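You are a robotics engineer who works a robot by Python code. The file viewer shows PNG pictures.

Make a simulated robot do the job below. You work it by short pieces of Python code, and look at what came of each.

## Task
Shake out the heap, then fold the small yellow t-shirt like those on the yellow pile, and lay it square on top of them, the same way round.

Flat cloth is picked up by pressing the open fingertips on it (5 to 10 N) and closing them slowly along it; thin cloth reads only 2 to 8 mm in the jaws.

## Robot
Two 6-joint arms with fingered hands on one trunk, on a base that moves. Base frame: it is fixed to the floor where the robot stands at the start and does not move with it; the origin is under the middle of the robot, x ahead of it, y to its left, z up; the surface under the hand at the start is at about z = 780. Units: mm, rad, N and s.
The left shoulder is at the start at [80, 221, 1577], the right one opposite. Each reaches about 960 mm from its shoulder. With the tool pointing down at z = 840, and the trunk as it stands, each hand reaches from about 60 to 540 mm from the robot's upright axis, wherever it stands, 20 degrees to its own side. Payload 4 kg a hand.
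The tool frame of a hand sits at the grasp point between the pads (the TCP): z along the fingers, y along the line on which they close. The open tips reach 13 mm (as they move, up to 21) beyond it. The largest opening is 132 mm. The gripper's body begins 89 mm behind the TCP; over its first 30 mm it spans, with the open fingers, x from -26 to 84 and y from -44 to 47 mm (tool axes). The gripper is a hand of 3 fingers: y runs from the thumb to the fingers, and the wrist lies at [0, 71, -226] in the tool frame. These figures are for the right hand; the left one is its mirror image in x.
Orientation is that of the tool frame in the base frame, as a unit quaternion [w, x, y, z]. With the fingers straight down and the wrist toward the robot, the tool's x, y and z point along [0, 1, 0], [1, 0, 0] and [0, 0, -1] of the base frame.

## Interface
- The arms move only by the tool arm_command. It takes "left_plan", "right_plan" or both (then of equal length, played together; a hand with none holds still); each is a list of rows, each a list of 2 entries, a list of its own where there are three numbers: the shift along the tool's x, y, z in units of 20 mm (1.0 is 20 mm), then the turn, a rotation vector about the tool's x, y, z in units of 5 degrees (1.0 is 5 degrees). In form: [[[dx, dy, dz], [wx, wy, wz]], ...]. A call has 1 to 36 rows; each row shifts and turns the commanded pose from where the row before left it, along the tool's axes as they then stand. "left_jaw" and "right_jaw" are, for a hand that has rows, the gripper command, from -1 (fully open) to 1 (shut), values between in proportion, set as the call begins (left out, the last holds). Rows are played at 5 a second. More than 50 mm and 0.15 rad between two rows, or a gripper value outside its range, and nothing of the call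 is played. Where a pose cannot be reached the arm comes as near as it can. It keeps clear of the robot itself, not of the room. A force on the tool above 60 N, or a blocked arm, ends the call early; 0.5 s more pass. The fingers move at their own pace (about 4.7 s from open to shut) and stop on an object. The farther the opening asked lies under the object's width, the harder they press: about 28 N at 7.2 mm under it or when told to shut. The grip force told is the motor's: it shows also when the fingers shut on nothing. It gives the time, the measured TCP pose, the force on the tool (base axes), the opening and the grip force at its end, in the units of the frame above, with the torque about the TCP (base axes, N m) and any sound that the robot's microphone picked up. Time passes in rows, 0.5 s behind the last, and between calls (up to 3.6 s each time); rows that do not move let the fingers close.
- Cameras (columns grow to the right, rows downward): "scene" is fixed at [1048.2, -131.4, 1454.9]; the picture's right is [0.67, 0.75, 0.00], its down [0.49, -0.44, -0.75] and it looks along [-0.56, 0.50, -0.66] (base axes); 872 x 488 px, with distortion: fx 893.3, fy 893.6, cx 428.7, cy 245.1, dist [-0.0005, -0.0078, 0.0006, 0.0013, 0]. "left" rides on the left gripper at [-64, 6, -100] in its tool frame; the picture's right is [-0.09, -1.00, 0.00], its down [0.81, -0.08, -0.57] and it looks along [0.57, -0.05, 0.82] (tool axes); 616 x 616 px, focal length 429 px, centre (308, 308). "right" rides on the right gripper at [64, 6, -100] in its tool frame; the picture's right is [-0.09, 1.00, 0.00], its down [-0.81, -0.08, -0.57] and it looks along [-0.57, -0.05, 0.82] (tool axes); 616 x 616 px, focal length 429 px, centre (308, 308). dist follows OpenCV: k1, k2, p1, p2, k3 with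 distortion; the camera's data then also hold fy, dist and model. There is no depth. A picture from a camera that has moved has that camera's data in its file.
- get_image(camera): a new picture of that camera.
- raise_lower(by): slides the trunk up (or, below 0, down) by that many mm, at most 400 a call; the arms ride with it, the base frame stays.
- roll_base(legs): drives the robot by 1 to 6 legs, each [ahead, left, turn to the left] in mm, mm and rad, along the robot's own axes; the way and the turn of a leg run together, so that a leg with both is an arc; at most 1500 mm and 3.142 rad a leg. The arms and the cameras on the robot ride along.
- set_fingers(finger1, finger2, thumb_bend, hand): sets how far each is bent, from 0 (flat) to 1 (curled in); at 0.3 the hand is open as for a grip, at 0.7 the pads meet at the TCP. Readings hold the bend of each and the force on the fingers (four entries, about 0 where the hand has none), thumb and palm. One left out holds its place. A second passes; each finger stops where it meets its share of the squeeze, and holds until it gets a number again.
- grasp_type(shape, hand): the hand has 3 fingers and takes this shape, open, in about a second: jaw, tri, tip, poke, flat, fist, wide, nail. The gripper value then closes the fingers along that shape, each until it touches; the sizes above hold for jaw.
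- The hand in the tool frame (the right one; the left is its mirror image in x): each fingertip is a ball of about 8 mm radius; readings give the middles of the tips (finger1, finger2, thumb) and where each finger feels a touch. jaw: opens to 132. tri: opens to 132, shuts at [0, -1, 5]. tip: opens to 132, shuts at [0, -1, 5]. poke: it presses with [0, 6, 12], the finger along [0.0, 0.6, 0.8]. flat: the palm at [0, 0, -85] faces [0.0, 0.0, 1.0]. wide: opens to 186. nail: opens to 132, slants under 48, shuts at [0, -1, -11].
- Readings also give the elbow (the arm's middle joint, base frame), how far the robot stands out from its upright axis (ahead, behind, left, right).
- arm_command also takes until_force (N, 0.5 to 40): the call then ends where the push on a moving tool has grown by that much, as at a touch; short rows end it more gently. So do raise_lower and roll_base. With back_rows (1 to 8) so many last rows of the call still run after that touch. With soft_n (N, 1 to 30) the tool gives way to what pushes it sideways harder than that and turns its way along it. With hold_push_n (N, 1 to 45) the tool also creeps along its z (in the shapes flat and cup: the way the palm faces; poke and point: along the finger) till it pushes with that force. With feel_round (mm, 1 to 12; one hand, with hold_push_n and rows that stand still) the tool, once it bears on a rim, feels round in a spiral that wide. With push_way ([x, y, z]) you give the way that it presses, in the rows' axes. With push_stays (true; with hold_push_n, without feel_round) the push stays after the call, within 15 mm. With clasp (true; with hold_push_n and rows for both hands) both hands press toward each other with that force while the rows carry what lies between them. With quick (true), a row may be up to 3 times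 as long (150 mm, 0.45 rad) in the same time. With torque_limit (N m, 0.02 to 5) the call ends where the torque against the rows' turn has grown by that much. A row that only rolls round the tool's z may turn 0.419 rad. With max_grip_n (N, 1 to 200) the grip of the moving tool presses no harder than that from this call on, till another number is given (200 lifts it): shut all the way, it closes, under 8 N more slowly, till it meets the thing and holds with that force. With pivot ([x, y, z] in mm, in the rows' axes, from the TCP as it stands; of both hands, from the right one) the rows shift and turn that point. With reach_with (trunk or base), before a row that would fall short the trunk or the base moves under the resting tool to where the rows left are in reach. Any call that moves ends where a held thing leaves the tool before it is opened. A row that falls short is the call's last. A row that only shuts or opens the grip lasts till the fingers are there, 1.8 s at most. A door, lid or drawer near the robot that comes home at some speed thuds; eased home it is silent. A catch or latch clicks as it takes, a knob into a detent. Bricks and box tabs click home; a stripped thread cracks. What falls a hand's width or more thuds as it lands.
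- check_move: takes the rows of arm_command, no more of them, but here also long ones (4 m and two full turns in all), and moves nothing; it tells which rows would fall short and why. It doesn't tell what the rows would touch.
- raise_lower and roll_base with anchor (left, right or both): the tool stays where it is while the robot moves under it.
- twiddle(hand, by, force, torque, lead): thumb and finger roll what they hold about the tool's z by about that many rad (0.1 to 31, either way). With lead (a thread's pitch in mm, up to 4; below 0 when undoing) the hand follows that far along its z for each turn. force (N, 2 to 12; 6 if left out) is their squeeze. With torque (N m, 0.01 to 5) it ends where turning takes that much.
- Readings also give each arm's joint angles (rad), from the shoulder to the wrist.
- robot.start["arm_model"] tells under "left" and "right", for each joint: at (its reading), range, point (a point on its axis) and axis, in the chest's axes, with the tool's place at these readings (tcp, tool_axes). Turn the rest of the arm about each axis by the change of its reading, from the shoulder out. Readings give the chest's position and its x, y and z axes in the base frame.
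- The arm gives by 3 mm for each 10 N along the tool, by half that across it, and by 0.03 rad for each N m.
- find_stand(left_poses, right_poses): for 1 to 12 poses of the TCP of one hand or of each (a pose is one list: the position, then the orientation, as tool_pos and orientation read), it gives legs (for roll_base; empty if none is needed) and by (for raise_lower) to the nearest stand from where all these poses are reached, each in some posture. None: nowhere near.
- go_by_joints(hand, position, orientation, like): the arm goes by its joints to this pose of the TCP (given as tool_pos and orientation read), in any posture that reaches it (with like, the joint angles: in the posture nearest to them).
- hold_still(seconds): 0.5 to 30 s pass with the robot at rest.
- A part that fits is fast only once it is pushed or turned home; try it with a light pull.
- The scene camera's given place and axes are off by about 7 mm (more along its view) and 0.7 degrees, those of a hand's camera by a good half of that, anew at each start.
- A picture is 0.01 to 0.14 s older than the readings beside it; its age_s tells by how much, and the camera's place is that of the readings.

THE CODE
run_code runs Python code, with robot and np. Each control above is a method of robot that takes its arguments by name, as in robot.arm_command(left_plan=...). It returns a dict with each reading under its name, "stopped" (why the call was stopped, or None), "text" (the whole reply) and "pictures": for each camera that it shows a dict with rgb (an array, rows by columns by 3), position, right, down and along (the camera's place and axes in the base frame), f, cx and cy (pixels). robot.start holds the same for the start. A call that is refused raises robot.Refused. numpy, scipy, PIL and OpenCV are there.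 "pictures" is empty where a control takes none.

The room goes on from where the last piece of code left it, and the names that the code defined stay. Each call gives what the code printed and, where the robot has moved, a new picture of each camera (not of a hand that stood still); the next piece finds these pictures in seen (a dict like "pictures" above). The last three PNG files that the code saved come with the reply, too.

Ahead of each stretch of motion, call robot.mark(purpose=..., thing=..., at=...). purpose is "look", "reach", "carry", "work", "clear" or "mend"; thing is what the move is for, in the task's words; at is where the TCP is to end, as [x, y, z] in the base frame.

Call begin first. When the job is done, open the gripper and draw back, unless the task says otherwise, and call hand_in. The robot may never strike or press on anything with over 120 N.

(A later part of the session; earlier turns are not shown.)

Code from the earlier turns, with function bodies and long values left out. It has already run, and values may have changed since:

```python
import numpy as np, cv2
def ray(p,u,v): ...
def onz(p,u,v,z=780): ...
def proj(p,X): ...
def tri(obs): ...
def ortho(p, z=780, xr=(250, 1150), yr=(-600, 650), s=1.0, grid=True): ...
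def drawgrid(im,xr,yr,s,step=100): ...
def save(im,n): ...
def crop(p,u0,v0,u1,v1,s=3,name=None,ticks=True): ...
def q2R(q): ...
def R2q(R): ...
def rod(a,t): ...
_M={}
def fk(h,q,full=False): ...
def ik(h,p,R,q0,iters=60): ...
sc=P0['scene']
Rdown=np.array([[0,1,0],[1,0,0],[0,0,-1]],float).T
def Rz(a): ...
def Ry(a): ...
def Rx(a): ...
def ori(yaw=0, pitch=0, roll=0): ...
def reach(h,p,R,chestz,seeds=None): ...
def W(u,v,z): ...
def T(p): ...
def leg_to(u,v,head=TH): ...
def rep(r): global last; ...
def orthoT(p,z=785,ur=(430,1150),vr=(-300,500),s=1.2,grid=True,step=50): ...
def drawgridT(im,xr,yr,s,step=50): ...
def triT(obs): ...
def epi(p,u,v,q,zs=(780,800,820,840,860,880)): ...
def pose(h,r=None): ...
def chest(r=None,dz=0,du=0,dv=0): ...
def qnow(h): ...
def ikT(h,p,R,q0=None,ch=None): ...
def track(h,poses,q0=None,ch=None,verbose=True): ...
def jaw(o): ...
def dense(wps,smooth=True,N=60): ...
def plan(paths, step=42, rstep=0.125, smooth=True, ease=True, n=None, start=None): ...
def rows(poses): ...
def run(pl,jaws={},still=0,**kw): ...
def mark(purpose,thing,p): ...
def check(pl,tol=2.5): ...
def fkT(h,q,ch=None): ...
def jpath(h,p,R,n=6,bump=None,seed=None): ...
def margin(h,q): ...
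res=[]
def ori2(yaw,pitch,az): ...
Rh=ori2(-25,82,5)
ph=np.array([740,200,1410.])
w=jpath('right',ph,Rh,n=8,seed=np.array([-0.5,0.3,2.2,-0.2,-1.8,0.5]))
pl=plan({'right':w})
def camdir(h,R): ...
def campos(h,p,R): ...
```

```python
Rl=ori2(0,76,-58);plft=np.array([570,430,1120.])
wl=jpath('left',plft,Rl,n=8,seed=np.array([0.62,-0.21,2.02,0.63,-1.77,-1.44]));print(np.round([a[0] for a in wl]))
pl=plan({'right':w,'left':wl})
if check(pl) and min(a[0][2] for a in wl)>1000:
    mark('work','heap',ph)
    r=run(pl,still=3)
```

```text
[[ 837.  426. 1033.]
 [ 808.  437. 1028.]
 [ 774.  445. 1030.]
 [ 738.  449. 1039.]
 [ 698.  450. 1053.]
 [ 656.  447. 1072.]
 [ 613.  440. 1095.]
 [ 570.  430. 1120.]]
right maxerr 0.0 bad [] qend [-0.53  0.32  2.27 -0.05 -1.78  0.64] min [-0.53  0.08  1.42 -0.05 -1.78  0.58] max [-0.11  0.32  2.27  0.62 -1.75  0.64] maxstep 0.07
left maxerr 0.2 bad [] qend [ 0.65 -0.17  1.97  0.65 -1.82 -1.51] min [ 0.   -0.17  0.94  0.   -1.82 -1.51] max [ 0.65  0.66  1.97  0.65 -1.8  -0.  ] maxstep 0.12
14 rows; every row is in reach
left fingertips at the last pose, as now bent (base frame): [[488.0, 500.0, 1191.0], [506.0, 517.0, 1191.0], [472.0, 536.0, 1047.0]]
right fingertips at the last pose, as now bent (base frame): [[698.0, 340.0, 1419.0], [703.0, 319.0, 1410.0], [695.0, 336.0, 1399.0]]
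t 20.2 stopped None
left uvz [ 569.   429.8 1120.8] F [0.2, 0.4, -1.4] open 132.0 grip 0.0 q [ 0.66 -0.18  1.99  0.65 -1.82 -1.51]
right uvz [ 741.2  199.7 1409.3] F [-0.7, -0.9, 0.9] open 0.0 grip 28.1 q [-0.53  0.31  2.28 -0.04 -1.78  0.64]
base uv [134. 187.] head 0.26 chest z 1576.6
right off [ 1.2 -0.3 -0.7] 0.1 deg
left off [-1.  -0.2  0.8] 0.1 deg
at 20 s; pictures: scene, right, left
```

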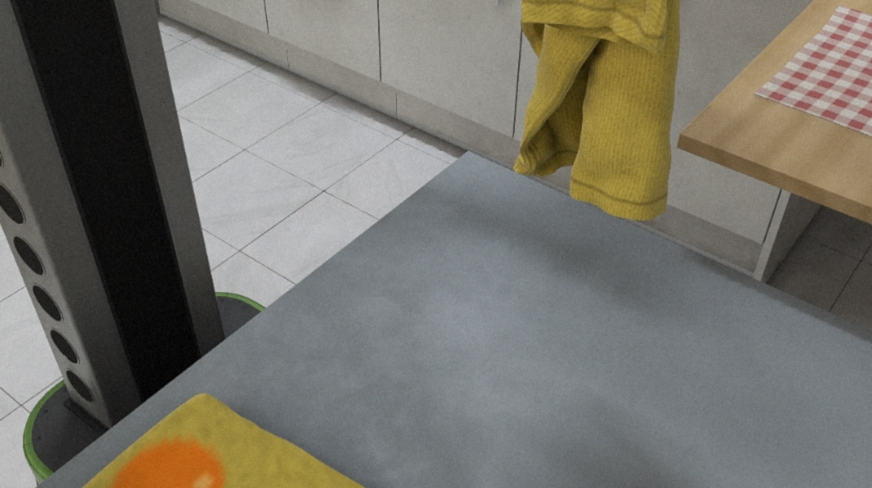

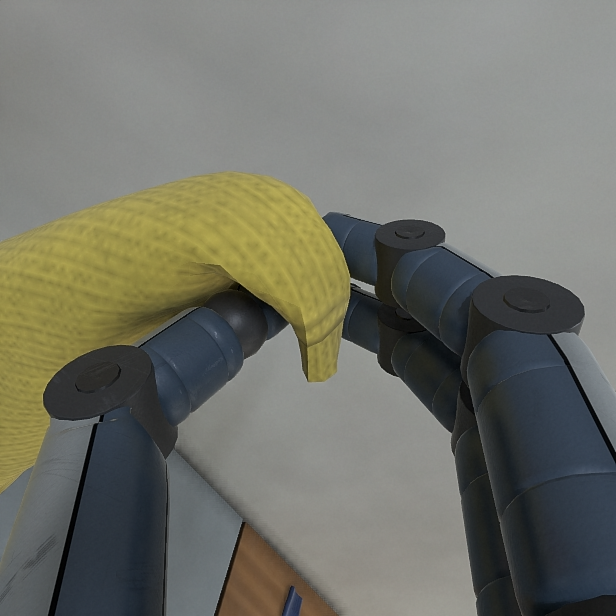

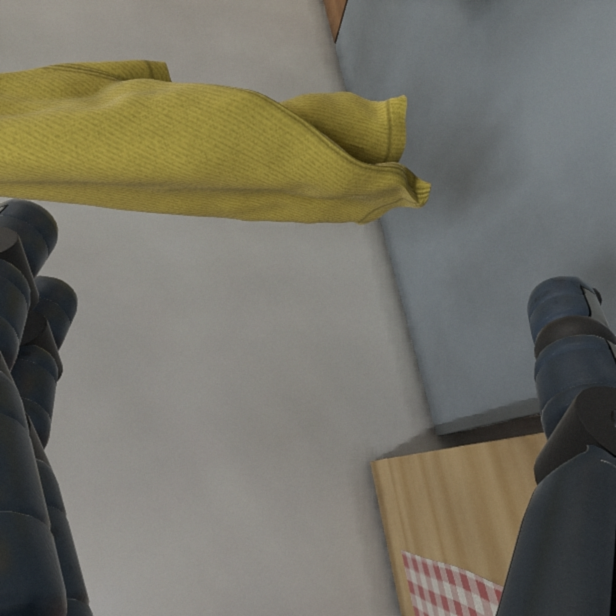

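```python
P3=dict(seen);s3=P3['scene'];l3=P3['left']
crop(s3,490,0,710,240,4.2,'a.png')
im=crop(l3,0,40,460,250,2.6);save(np.ascontiguousarray(np.rot90(im,-1)),'b.png')
for uv in ((515,168),(572,197),(650,220),(660,50),(522,24)):
    o,d=ray(s3,*uv);out=[]
    for t in range(600,800,30):
        X=o+d*t;out.append((tuple(np.round(T(X)).astype(int).tolist()),tuple(np.round(proj(l3,X)[0]).astype(int).tolist())))
    print(uv,out)
```

```text
(515, 168) [((758, 96, 1100), (234, 59)), ((746, 117, 1082), (256, 64)), ((733, 138, 1064), (279, 70)), ((721, 158, 1047), (305, 76)), ((708, 179, 1029), (332, 82)), ((696, 200, 1011), (362, 89)), ((684, 221, 993), (394, 97))]
(572, 197) [((797, 107, 1088), (245, 101)), ((787, 128, 1069), (266, 109)), ((776, 150, 1051), (288, 118)), ((766, 171, 1032), (312, 127)), ((755, 192, 1014), (337, 137)), ((745, 213, 996), (364, 147)), ((734, 235, 977), (392, 158))]
(650, 220) [((847, 124, 1082), (248, 148)), ((839, 146, 1064), (267, 159)), ((831, 168, 1045), (287, 170)), ((823, 190, 1026), (309, 182)), ((815, 212, 1008), (331, 194)), ((807, 234, 989), (354, 208)), ((799, 256, 970), (379, 221))]
(660, 50) [((812, 173, 1172), (163, 160)), ((802, 198, 1158), (179, 174)), ((792, 223, 1144), (196, 189)), ((783, 247, 1130), (214, 205)), ((773, 272, 1116), (234, 222)), ((763, 296, 1101), (255, 241)), ((753, 321, 1087), (278, 261))]
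(522, 24) [((731, 137, 1179), (143, 56)), ((717, 160, 1165), (160, 61)), ((703, 183, 1152), (178, 68)), ((689, 205, 1138), (199, 75)), ((675, 228, 1124), (222, 83)), ((661, 251, 1110), (248, 92)), ((647, 274, 1097), (278, 103))]
at 20 s; pictures: a.png, b.png
```

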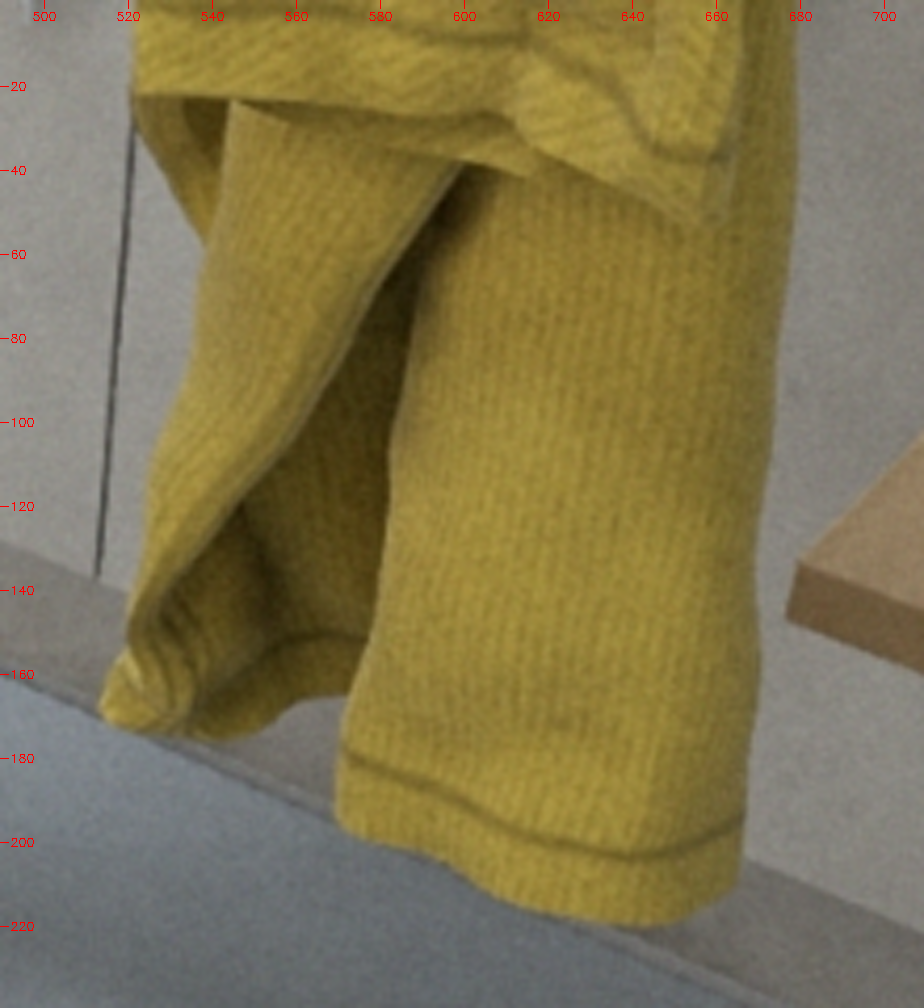

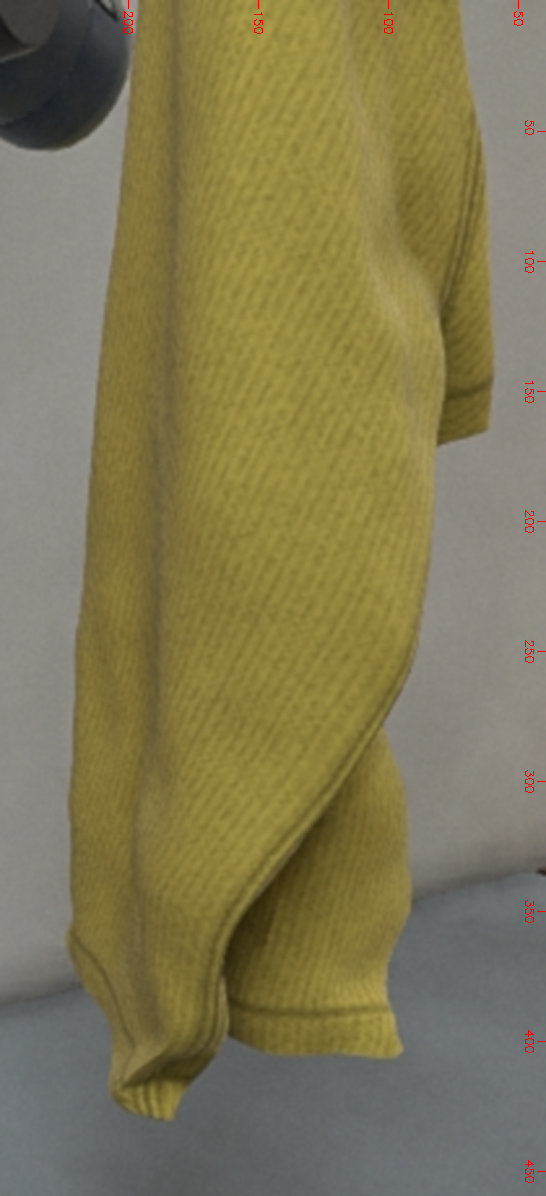

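```python
p0,R0=pose('right')
seq=[[0,0,0],[25,0,-110],[25,0,-110],[-10,0,0],[-10,0,0],[25,0,-120],[25,0,-120],[-10,0,-10],[-10,0,-10],[10,-10,-110],[10,-20,-160],[10,-20,-160]]
pl={'right':[(p0+np.array(d),R0) for d in seq]}
track('right',pl['right'])
tx=robot.check_move(right_plan=rows(pl['right']))['text'];print(tx)
if 'fall short' not in tx:
    mark('work','heap',pl['right'][-1][0])
    run(pl,still=5,quick=True)
    P4={k:robot.get_image(camera=k)['pictures'][k] for k in ('scene','left')}
    save(np.ascontiguousarray(np.rot90(crop(P4['left'],0,0,616,330,2),-1)),'b.png')
    crop(P4['scene'],440,0,740,380,3,'a.png')
```

```text
right maxerr 0.2 bad [] qend [-0.46  0.04  2.07  0.01 -1.28  0.6 ] min [-0.53  0.04  2.07 -0.05 -1.78  0.6 ] max [-0.46  0.32  2.29  0.01 -1.28  0.65] maxstep 0.39
every row is in reach
right fingertips at the last pose, as now bent (base frame): [[711.0, 322.0, 1260.0], [716.0, 300.0, 1251.0], [708.0, 317.0, 1241.0]]
t 24.9 stopped None
left uvz [ 568.5  430.  1120.7] F [0.2, 0.6, -1.7] open 132.0 grip 0.1 q [ 0.66 -0.18  1.99  0.65 -1.82 -1.51]
right uvz [ 750.5  179.7 1249.2] F [-0.5, -0.7, 1.2] open 0.0 grip 27.8 q [-0.47  0.02  2.08  0.   -1.29  0.61]
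base uv [134. 187.] head 0.26 chest z 1576.6
right off [-0.8  0.  -0.1] 0.2 deg
at 25 s; pictures: scene, right, b.png, a.png
```

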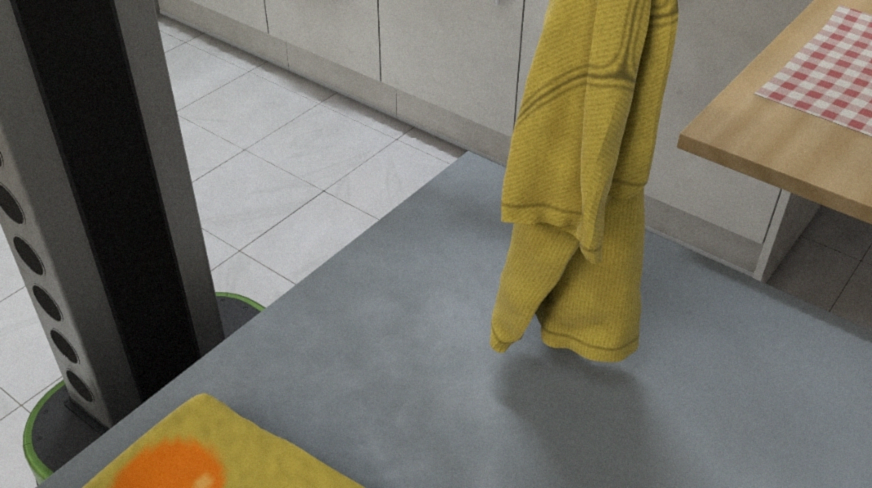

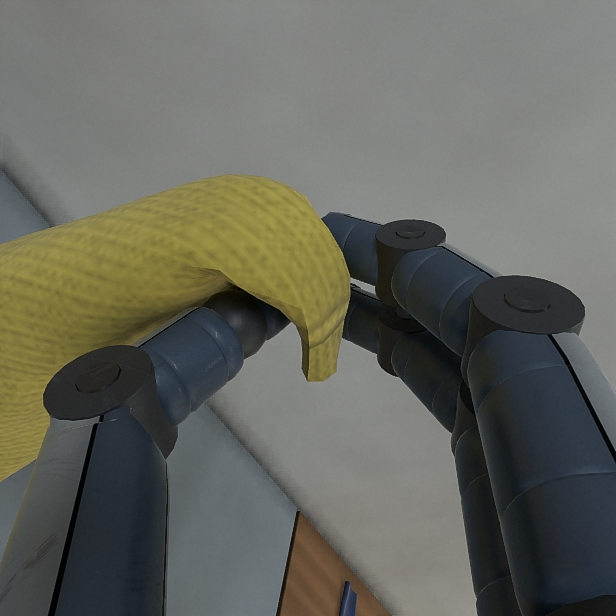

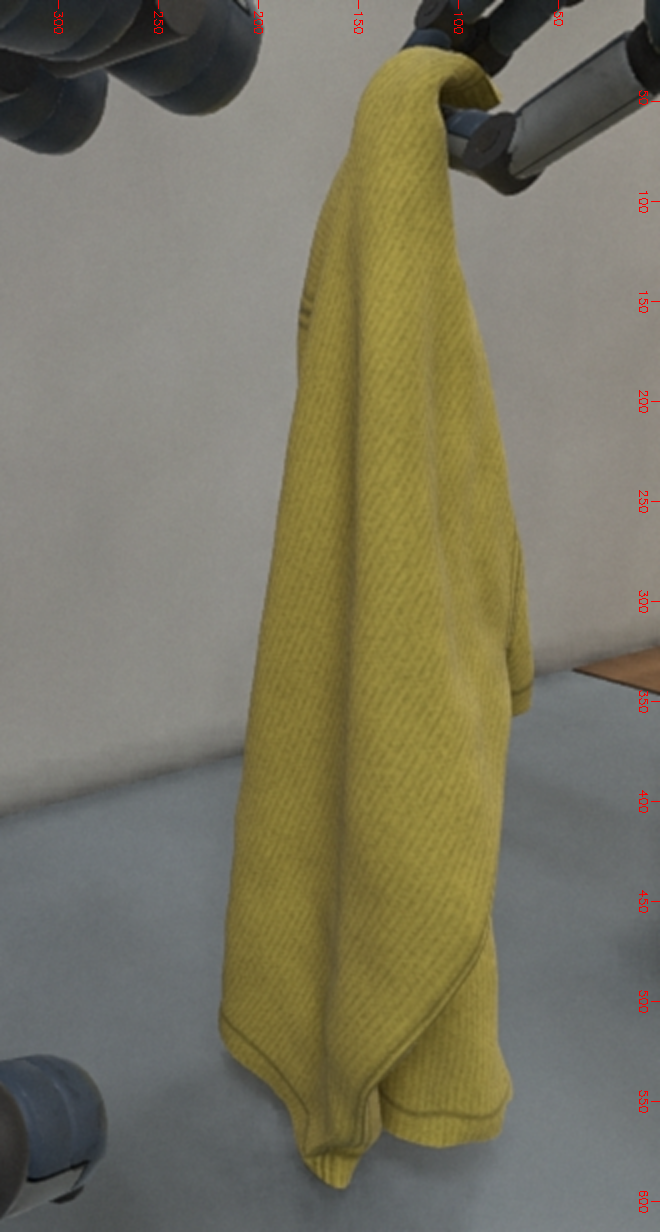

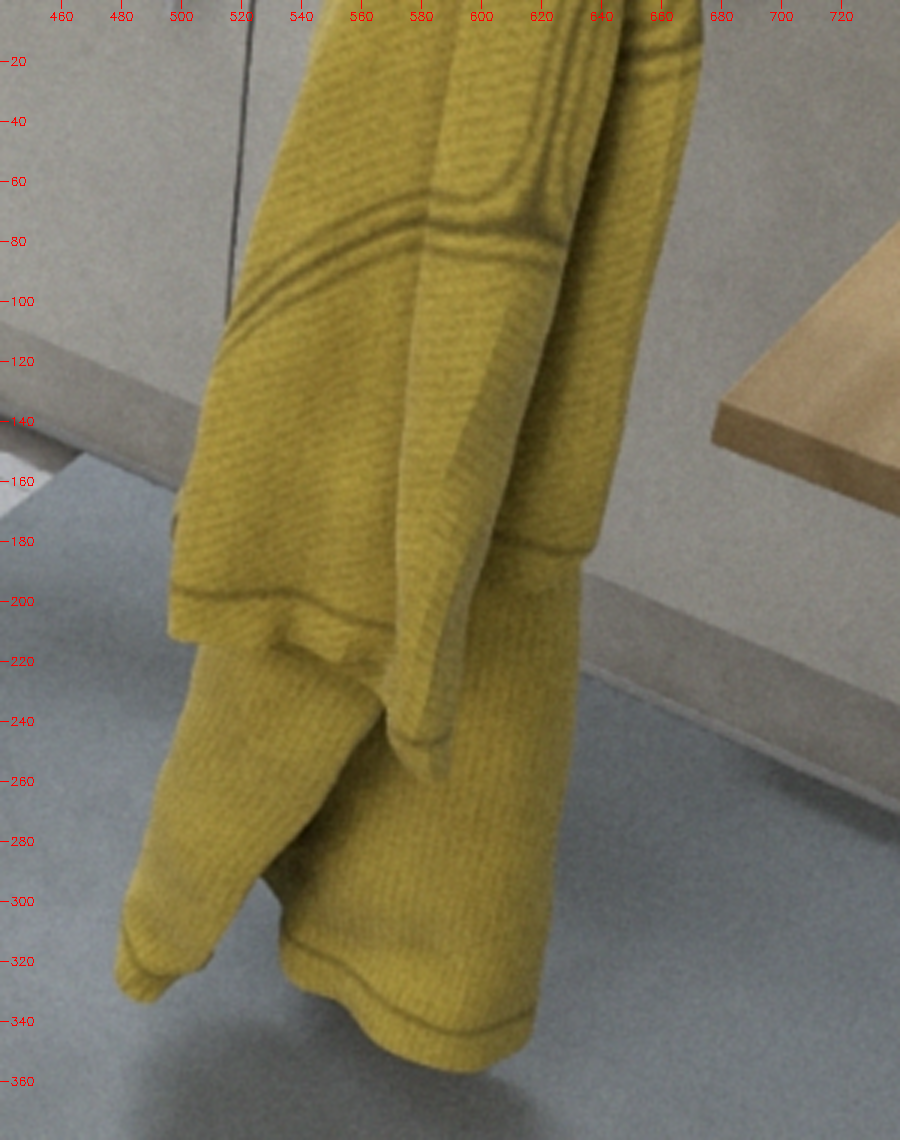

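```python
P5={k:robot.get_image(camera=k)['pictures'][k] for k in ('scene','left')}
s5,l5=P5['scene'],P5['left']
save(np.ascontiguousarray(np.rot90(crop(l5,0,0,616,330,2),-1)),'b.png')
crop(s5,440,0,740,380,3,'a.png')
for o in ((-150,25,0),(-150,15,0),(-160,20,15),(-140,20,-10),(-90,30,0),(-90,20,0)):
    q,e=ikT('right',[770,220,1280],ori2(*o),np.array([-0.4,0.3,2.0,0.2,-1.5,2.5]));print('R',o,np.round(q,2),round(e,1))
for p,o in (([550,260,1150],(90,100,-10)),([550,260,1150],(90,100,-25)),([740,230,1150],(90,80,-10)),([740,230,1150],(90,80,-30)),([740,230,1150],(90,70,-20))):
    q,e=ikT('left',p,ori2(*o),np.array([0,-0.3,2.0,1.2,-1.0,-0.3]));print('L',p,o,np.round(q,2),round(e,1))
```

```text
R (-150, 25, 0) [-0.49  0.42  1.91 -0.11 -1.24  2.99] 0.0
R (-150, 15, 0) [-0.45  0.52  1.82 -0.04 -1.41  3.  ] 2.6
R (-160, 20, 15) [-0.42  0.45  1.89  0.09 -1.32  2.93] 0.0
R (-140, 20, -10) [-0.49  0.49  1.85 -0.13 -1.36  2.99] 0.0
R (-90, 30, 0) [-0.38  0.49  1.86  0.47 -1.61  1.96] 0.0
R (-90, 20, 0) [-0.36  0.58  1.74  0.54 -1.72  2.06] 0.0
L [550, 260, 1150] (90, 100, -10) [-0.31 -0.6   1.87  2.17 -0.71 -0.75] 0.0
L [550, 260, 1150] (90, 100, -25) [ 0.05 -0.52  1.84  1.81 -1.24 -0.43] 0.0
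L [740, 230, 1150] (90, 80, -10) [-0.22 -0.14  1.79  1.26 -0.69  0.4 ] 0.0
L [740, 230, 1150] (90, 80, -30) [-0.02 -0.03  1.67  1.4  -1.23  0.24] 0.0
L [740, 230, 1150] (90, 70, -20) [-0.12 -0.07  1.83  1.14 -1.06  0.62] 0.2
at 28 s; pictures: b.png, a.png
```

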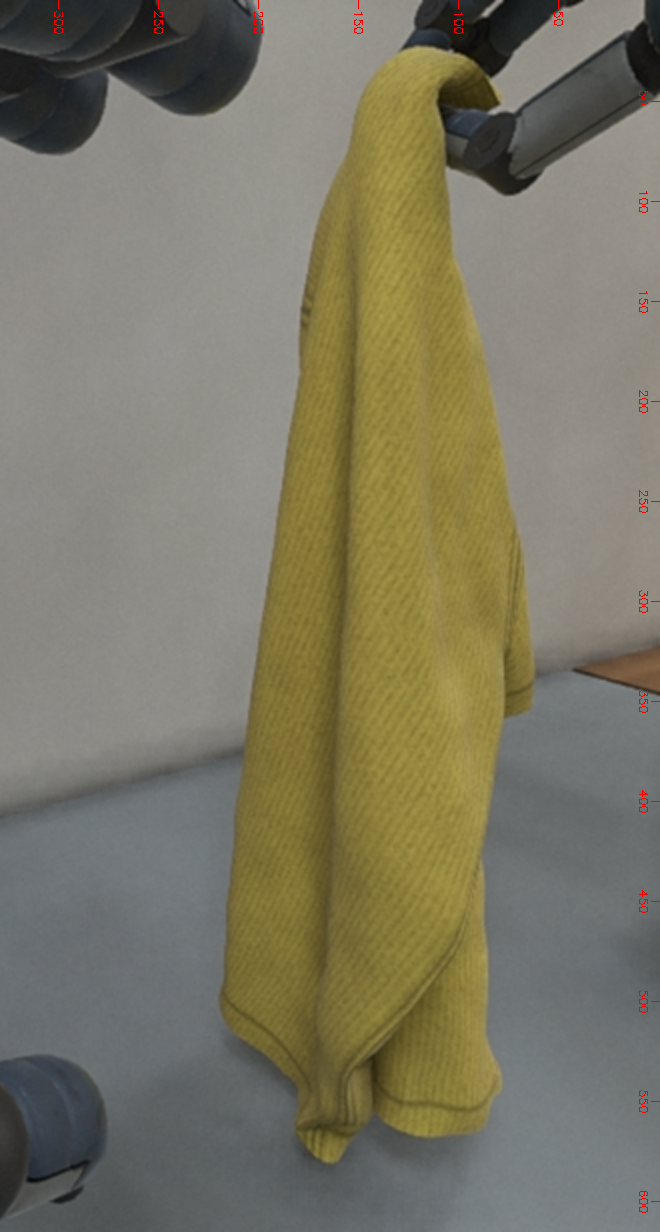

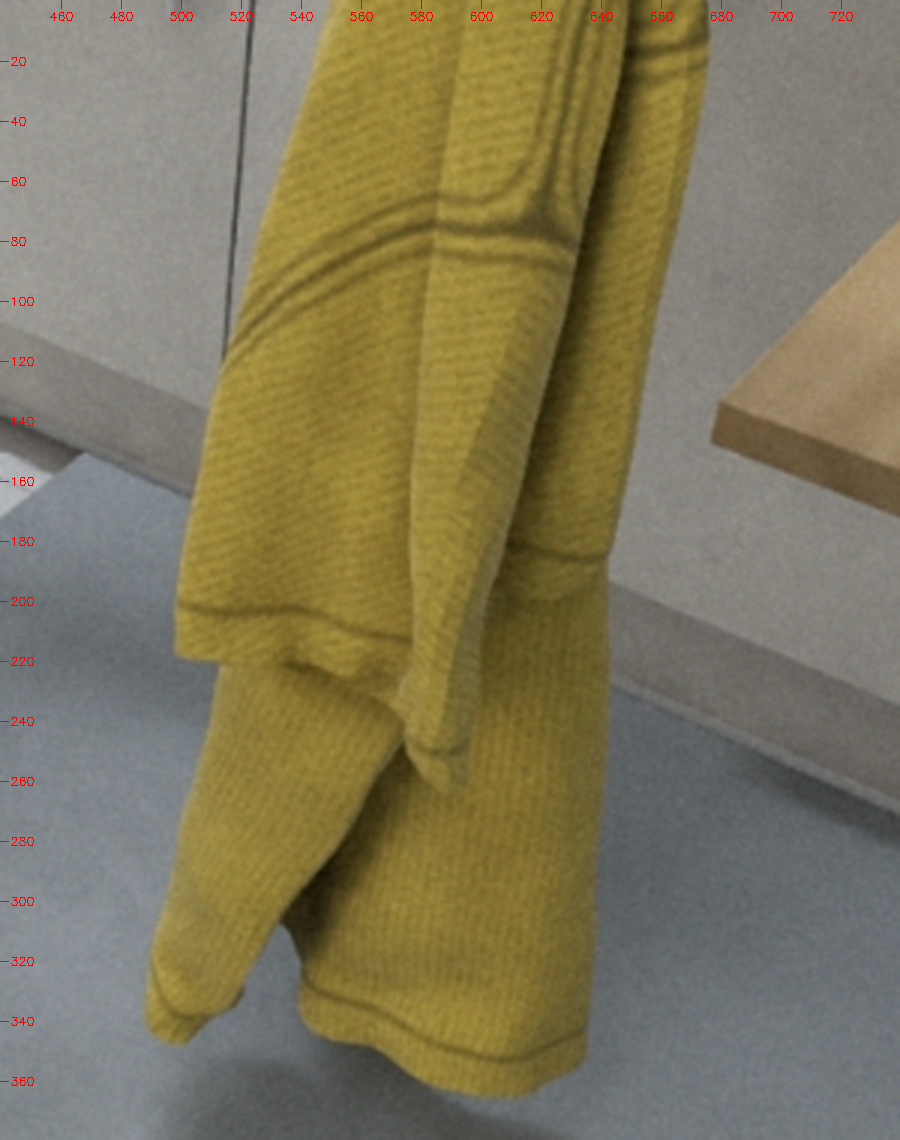

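```python
pr=np.array([770,220,1280.]);Rr=ori2(-85,28,0)
plf=np.array([545,275,1150.]);Rl=ori2(90,96,-17)
wr=jpath('right',pr,Rr,n=8,seed=np.array([-0.38,0.49,1.86,0.47,-1.61,1.96]))
wl=jpath('left',plf,Rl,n=8,seed=np.array([-0.1,-0.55,1.85,1.9,-1.0,-0.5]))
print(np.round([a[0] for a in wr]));print(np.round([a[0] for a in wl]))
pl=plan({'right':wr,'left':wl},rstep=0.11)
ok=check(pl)
```

```text
[[ 763.  180. 1248.]
 [ 772.  182. 1247.]
 [ 779.  186. 1247.]
 [ 782.  191. 1249.]
 [ 783.  197. 1252.]
 [ 781.  204. 1258.]
 [ 777.  212. 1268.]
 [ 770.  220. 1280.]]
[[ 581.  387. 1135.]
 [ 586.  351. 1150.]
 [ 587.  322. 1165.]
 [ 584.  301. 1177.]
 [ 578.  287. 1182.]
 [ 570.  280. 1180.]
 [ 559.  276. 1169.]
 [ 545.  275. 1150.]]
right maxerr 0.1 bad [] qend [-0.38  0.52  1.82  0.51 -1.68  1.92] min [-0.46  0.03  1.82  0.   -1.68  0.61] max [-0.38  0.52  2.07  0.51 -1.28  1.92] maxstep 0.09
left maxerr 0.0 bad [] qend [-0.01 -0.61  1.93  1.82 -1.03 -0.41] min [-0.01 -0.61  1.93  0.65 -1.82 -1.51] max [ 0.65 -0.17  1.98  1.82 -1.03 -0.41] maxstep 0.08
18 rows; every row is in reach
left fingertips at the last pose, as now bent (base frame): [[499.0, 442.0, 1162.0], [501.0, 442.0, 1138.0], [482.0, 294.0, 1150.0]]
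right fingertips at the last pose, as now bent (base frame): [[733.0, 352.0, 1281.0], [712.0, 345.0, 1270.0], [717.0, 364.0, 1277.0]]
at 28 s; pictures: scene
```

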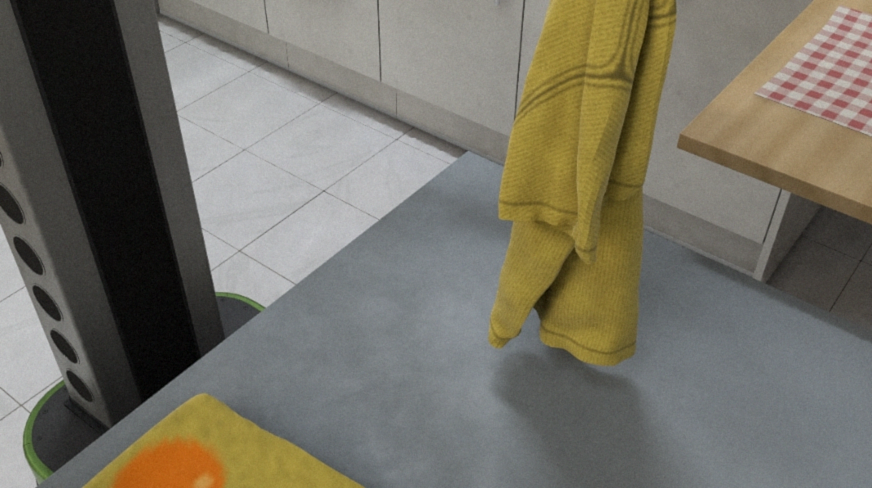

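```python
mark('reach','small yellow t-shirt',plf)
run(pl,{'left':60},still=6)
def snap(cams=('scene','left','right')): return {k:robot.get_image(camera=k)['pictures'][k] for k in cams}
```

```text
t 33.1 stopped None
left uvz [ 545.7  274.9 1149.6] F [-0.1, 0.9, -2.1] open 60.1 grip 0.1 q [-0.02 -0.62  1.93  1.83 -1.03 -0.42]
right uvz [ 770.1  219.8 1280.6] F [0.1, -0.5, -1.1] open 0.0 grip 28.3 q [-0.38  0.52  1.84  0.51 -1.7   1.92]
base uv [134. 187.] head 0.26 chest z 1576.6
right off [ 0.1 -0.2  0.6] 0.2 deg
left off [ 0.7 -0.1 -0.4] 0.1 deg
at 33 s; pictures: scene, right, left
```

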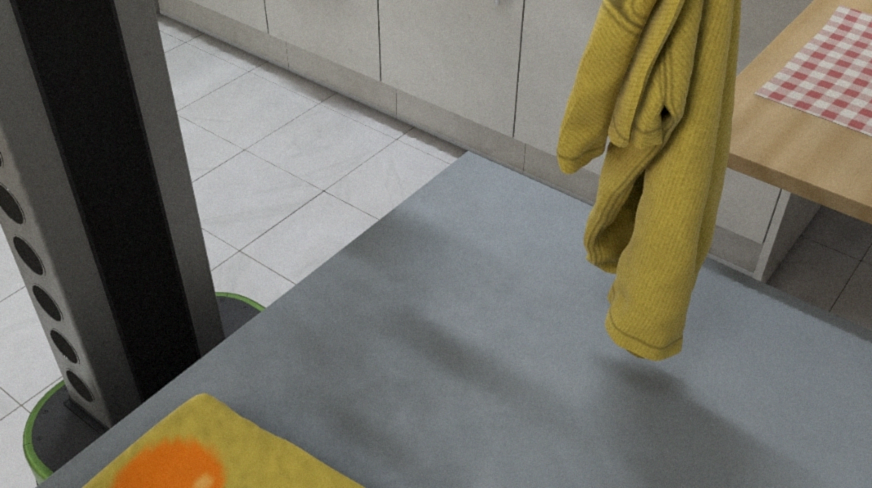

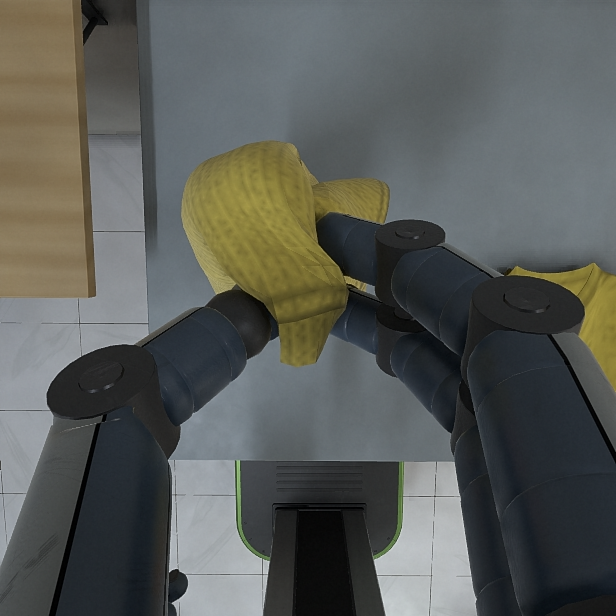

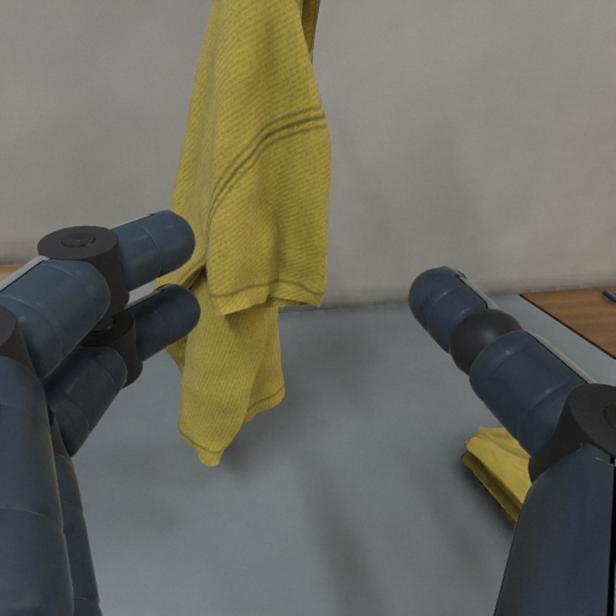

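```python
P6=snap();s6,l6=P6['scene'],P6['left']
crop(l6,140,0,380,330,3.2,'b.png')
crop(s6,530,0,770,370,3,'a.png')
crop(P6['right'],150,100,450,400,3,'c.png')
for uv in ((325,117),(320,305),(225,314),(210,465),(262,138)):
    o,d=ray(l6,*uv);out=[]
    for t in range(260,460,30):
        X=o+d*t;out.append((tuple(np.round(T(X)).astype(int).tolist()),tuple(np.round(proj(s6,X)[0]).astype(int).tolist())))
    print(uv,out)
```

```text
(325, 117) [((690, 223, 1181), (541, -39)), ((718, 213, 1179), (567, -20)), ((746, 202, 1176), (594, -1)), ((774, 192, 1174), (622, 20)), ((803, 182, 1171), (653, 42)), ((831, 172, 1169), (685, 65)), ((859, 161, 1166), (719, 90))]
(320, 305) [((659, 225, 1080), (499, 69)), ((683, 215, 1065), (516, 99)), ((708, 205, 1051), (534, 130)), ((732, 195, 1037), (552, 161)), ((756, 185, 1023), (570, 193)), ((781, 175, 1008), (588, 226)), ((805, 165, 994), (607, 260))]
(225, 314) [((669, 281, 1072), (546, 55)), ((695, 277, 1057), (568, 82)), ((721, 273, 1041), (590, 109)), ((746, 270, 1026), (612, 136)), ((772, 266, 1011), (635, 164)), ((798, 263, 996), (657, 192)), ((823, 259, 981), (681, 220))]
(210, 465) [((616, 296, 1006), (501, 93)), ((636, 294, 984), (516, 121)), ((655, 293, 961), (530, 149)), ((675, 291, 938), (545, 177)), ((695, 289, 915), (559, 204)), ((714, 287, 893), (573, 231)), ((734, 285, 870), (587, 258))]
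(262, 138) [((698, 256, 1167), (572, -33)), ((727, 250, 1163), (601, -15)), ((756, 243, 1159), (631, 5)), ((785, 237, 1155), (663, 25)), ((814, 230, 1151), (696, 46)), ((843, 224, 1147), (731, 69)), ((872, 218, 1142), (767, 92))]
at 33 s; pictures: b.png, a.png, c.png
```

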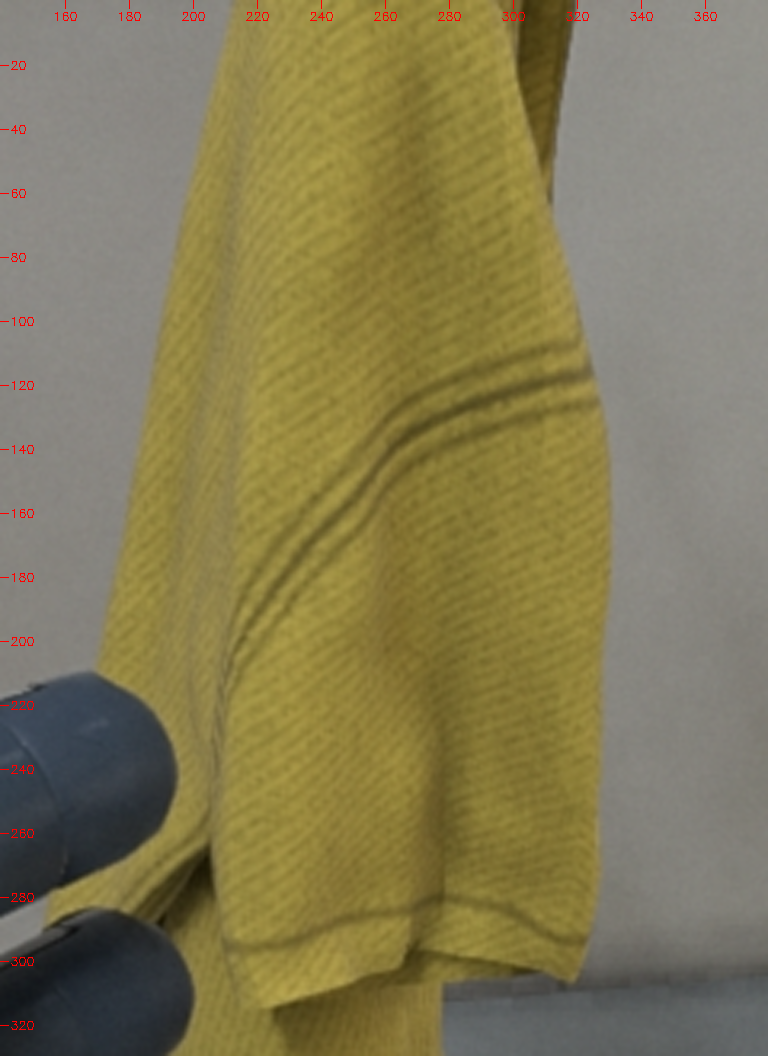

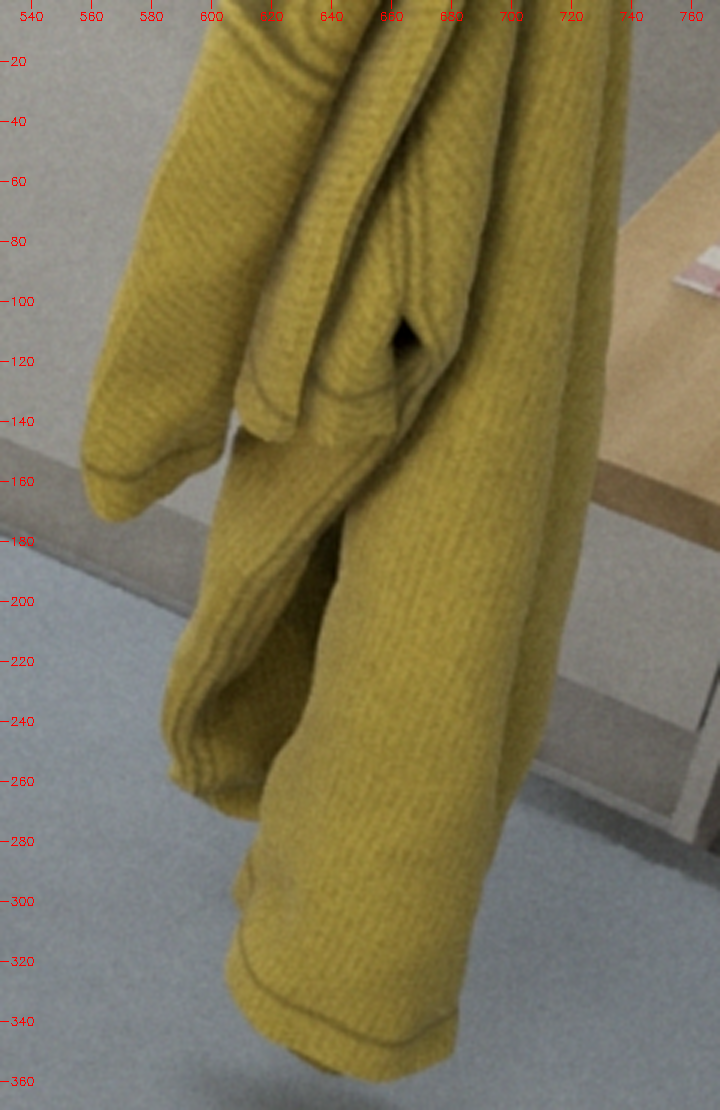

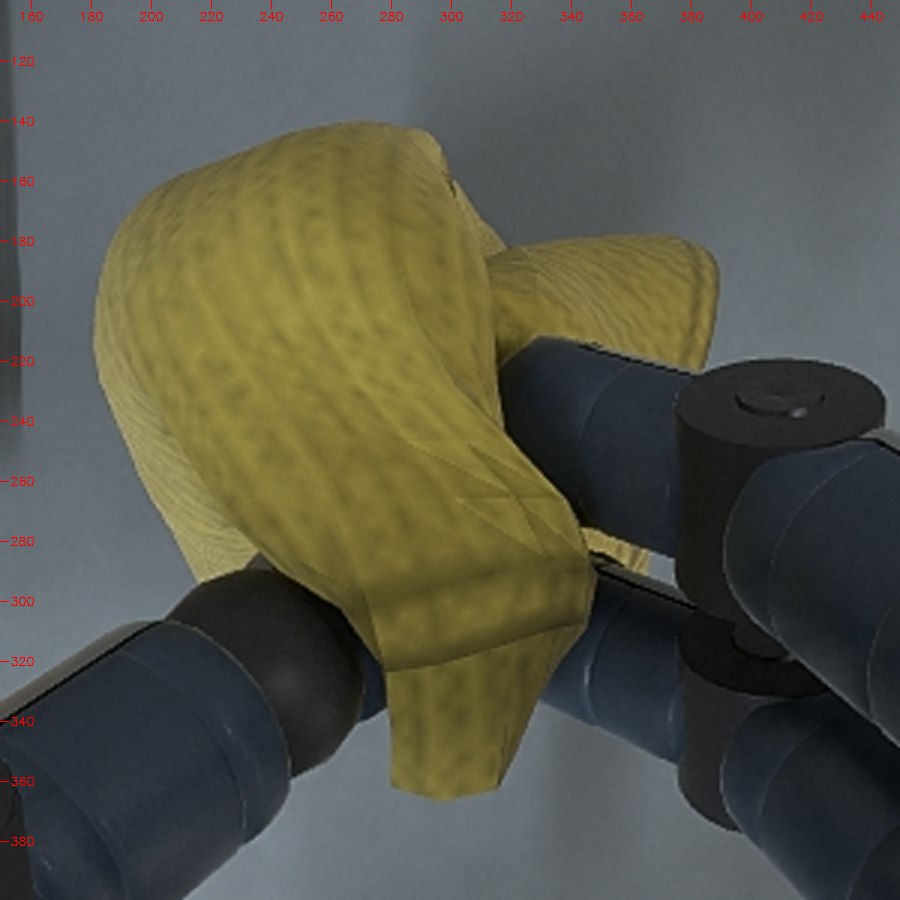

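```python
print('shoulder',triT([(l6,325,117),(s6,604,3)]),'cuff',triT([(l6,319,306),(s6,565,172)]))
for o in ((-85,28,-65),(-110,26,-40),(-125,24,-25),(-140,22,-10),(-100,26,-50),(-120,22,-35)):
  for p in ([770,220,1280],[770,190,1280]):
    q,e=ikT('right',p,ori2(*o),np.array([-0.4,0.4,1.9,0.0,-1.5,2.7]));print('R',p,o,np.round(q,2),round(e,1))
for p,o in (([635,215,1195],(90,80,5)),([765,224,1172],(90,78,5)),([765,224,1172],(90,70,10)),([765,224,1172],(90,78,-5))):
    q,e=ikT('left',p,ori2(*o),np.array([-0.3,-0.2,1.9,1.2,-0.6,0.3]));print('L',p,o,np.round(q,2),round(e,1))
```

```text
shoulder (array([ 755.2,  199.9, 1176. ]), array([1., 1.])) cuff (array([ 743.6,  193.2, 1031.2]), array([2.5, 2.5]))
R [770, 220, 1280] (-85, 28, -65) [-0.6   0.65  1.59 -0.43 -1.55  2.9 ] 0.0
R [770, 190, 1280] (-85, 28, -65) [-0.56  0.61  1.66 -0.4  -1.56  2.86] 0.0
R [770, 220, 1280] (-110, 26, -40) [-0.58  0.54  1.76 -0.35 -1.41  2.93] 0.0
R [770, 190, 1280] (-110, 26, -40) [-0.53  0.5   1.82 -0.31 -1.43  2.89] 0.0
R [770, 220, 1280] (-125, 24, -25) [-0.55  0.49  1.82 -0.26 -1.36  2.96] 0.0
R [770, 190, 1280] (-125, 24, -25) [-0.49  0.46  1.88 -0.21 -1.37  2.91] 0.1
R [770, 220, 1280] (-140, 22, -10) [-0.5   0.47  1.87 -0.15 -1.33  2.98] 0.0
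R [770, 190, 1280] (-140, 22, -10) [-0.45  0.44  1.92 -0.1  -1.34  2.94] 0.2
R [770, 220, 1280] (-100, 26, -50) [-0.59  0.58  1.7  -0.38 -1.47  2.92] 0.0
R [770, 190, 1280] (-100, 26, -50) [-0.54  0.54  1.76 -0.34 -1.49  2.87] 0.0
R [770, 220, 1280] (-120, 22, -35) [-0.56  0.54  1.77 -0.33 -1.42  3.  ] 7.3
R [770, 190, 1280] (-120, 22, -35) [-0.51  0.51  1.83 -0.29 -1.43  2.99] 0.0
L [635, 215, 1195] (90, 80, 5) [-0.63 -0.37  2.11 -0.04 -0.3   1.73] 0.2
L [765, 224, 1172] (90, 78, 5) [-0.39 -0.07  1.81  0.63 -0.4   1.08] 0.0
L [765, 224, 1172] (90, 70, 10) [-0.43 -0.04  1.86  0.24 -0.53  1.56] 0.0
L [765, 224, 1172] (90, 78, -5) [-0.28 -0.08  1.81  1.03 -0.61  0.68] 0.0
at 33 s; pictures: none, as the robot has not moved
```

```python
pr=np.array([775,220,1280.]);Rr=ori2(-88,28,-63)
plf=np.array([645,228,1200.]);Rl=ori2(90,74,-3)
pl=plan({'right':[(pr,Rr)],'left':[(plf,Rl)]},rstep=0.09)
if check(pl):
    mark('reach','small yellow t-shirt',plf)
    run(pl,{'left':46},still=8)
```

```text
right maxerr 0.2 bad [] qend [-0.6   0.65  1.58 -0.44 -1.52  2.92] min [-0.6   0.52  1.58 -0.44 -1.69  1.92] max [-0.37  0.65  1.83  0.51 -1.5   2.92] maxstep 0.08
left maxerr 0.0 bad [] qend [-0.43 -0.37  2.19  0.65 -0.58  1.11] min [-0.43 -0.61  1.93  0.65 -1.03 -0.41] max [-0.01 -0.37  2.19  1.82 -0.53  1.11] maxstep 0.16
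14 rows; every row is in reach
left fingertips at the last pose, as now bent (base frame): [[596.0, 379.0, 1211.0], [589.0, 378.0, 1188.0], [602.0, 302.0, 1199.0]]
right fingertips at the last pose, as now bent (base frame): [[726.0, 342.0, 1280.0], [712.0, 358.0, 1269.0], [730.0, 360.0, 1277.0]]
t 37.6 stopped None
left uvz [ 644.8  228.1 1200.7] F [-0.9, 1.0, -2.7] open 46.5 grip 0.1 q [-0.44 -0.38  2.2   0.63 -0.56  1.12]
right uvz [ 774.7  220.  1279.3] F [-1.6, -1.4, -0.6] open 0.0 grip 27.5 q [-0.61  0.63  1.61 -0.44 -1.54  2.92]
base uv [134. 187.] head 0.26 chest z 1576.6
right off [-0.3 -0.  -0.7] 0.3 deg
left off [-0.2  0.1  0.7] 0.4 deg
at 38 s; pictures: scene, right, left
```

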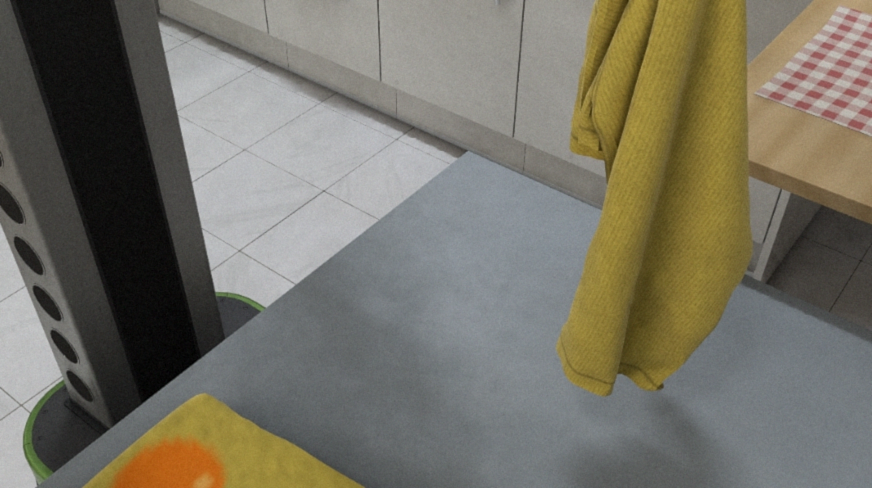

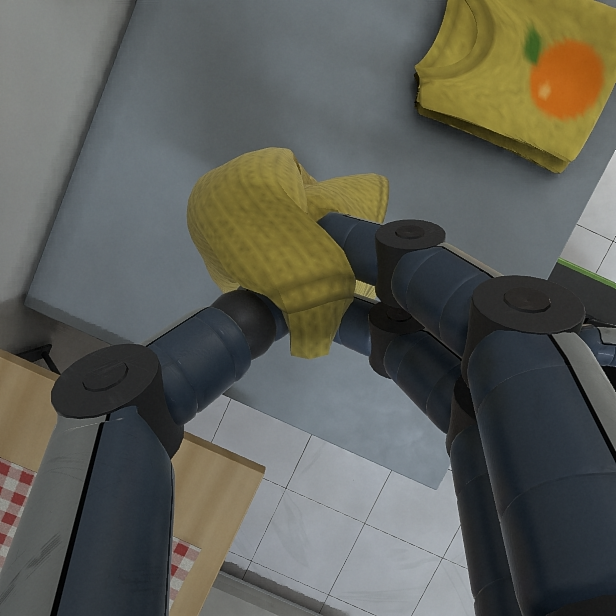

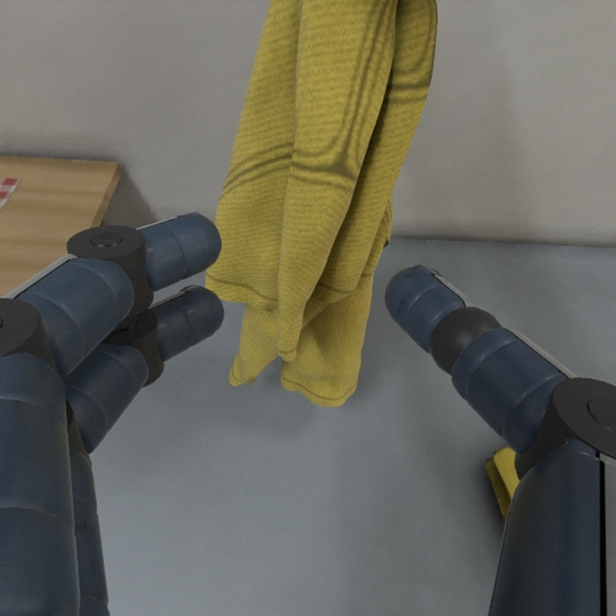

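```python
P7=snap();s7,l7,r7=P7['scene'],P7['left'],P7['right']
crop(l7,190,0,470,420,2.6,'b.png')
crop(s7,540,0,700,200,4,'a.png')
def alongray(p,u,v,ts,others=()):
    o,d=ray(p,u,v)
    for t in ts:
        X=o+d*t;print(' ',np.round(T(X)),[tuple(np.round(proj(q,X)[0]).astype(int).tolist()) for q in others])
for uv in ((338,170),(293,165),(287,360),(420,92)):
    print(uv);alongray(l7,*uv,range(170,270,15) if uv[1]<200 else range(260,340,15),(s7,r7))
pp=np.array([755.2,199.9,1176])-np.array([770.1,219.8,1280.6]);print('pred',Rz(-65)@pp+pose('right')[0])
```

```text
(338, 170)
  [ 709.  215. 1198.] [(560, -52), (446, 324)]
  [ 721.  213. 1190.] [(573, -35), (420, 307)]
  [ 734.  211. 1182.] [(586, -18), (395, 292)]
  [ 747.  209. 1174.] [(598, -1), (372, 277)]
  [ 759.  207. 1166.] [(611, 16), (351, 263)]
  [ 772.  205. 1158.] [(624, 33), (331, 250)]
  [ 784.  203. 1150.] [(638, 50), (312, 238)]
(293, 165)
  [ 711.  232. 1198.] [(574, -59), (427, 355)]
  [ 723.  232. 1190.] [(588, -43), (400, 340)]
  [ 736.  231. 1182.] [(602, -27), (375, 326)]
  [ 749.  231. 1174.] [(616, -11), (351, 313)]
  [ 761.  230. 1166.] [(630, 5), (329, 301)]
  [ 774.  230. 1158.] [(644, 21), (309, 289)]
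  [ 786.  229. 1150.] [(658, 37), (289, 278)]
(287, 360)
  [ 706.  228. 1069.] [(549, 98), (394, 315)]
  [ 714.  227. 1056.] [(556, 115), (382, 308)]
  [ 722.  227. 1044.] [(562, 132), (371, 301)]
  [ 730.  226. 1031.] [(569, 148), (362, 295)]
  [ 738.  225. 1018.] [(575, 165), (352, 290)]
  [ 746.  225. 1006.] [(581, 181), (343, 285)]
(420, 92)
  [ 717.  190. 1225.] [(555, -76), (476, 269)]
  [ 730.  186. 1219.] [(568, -61), (446, 246)]
  [ 744.  182. 1214.] [(581, -45), (418, 224)]
  [ 757.  177. 1208.] [(595, -29), (391, 203)]
  [ 770.  173. 1203.] [(608, -13), (366, 183)]
  [ 783.  169. 1197.] [(622, 4), (342, 164)]
  [ 797.  165. 1191.] [(637, 21), (319, 146)]
pred [ 750.40205584  225.05306191 1174.7       ]
at 38 s; pictures: b.png, a.png
```

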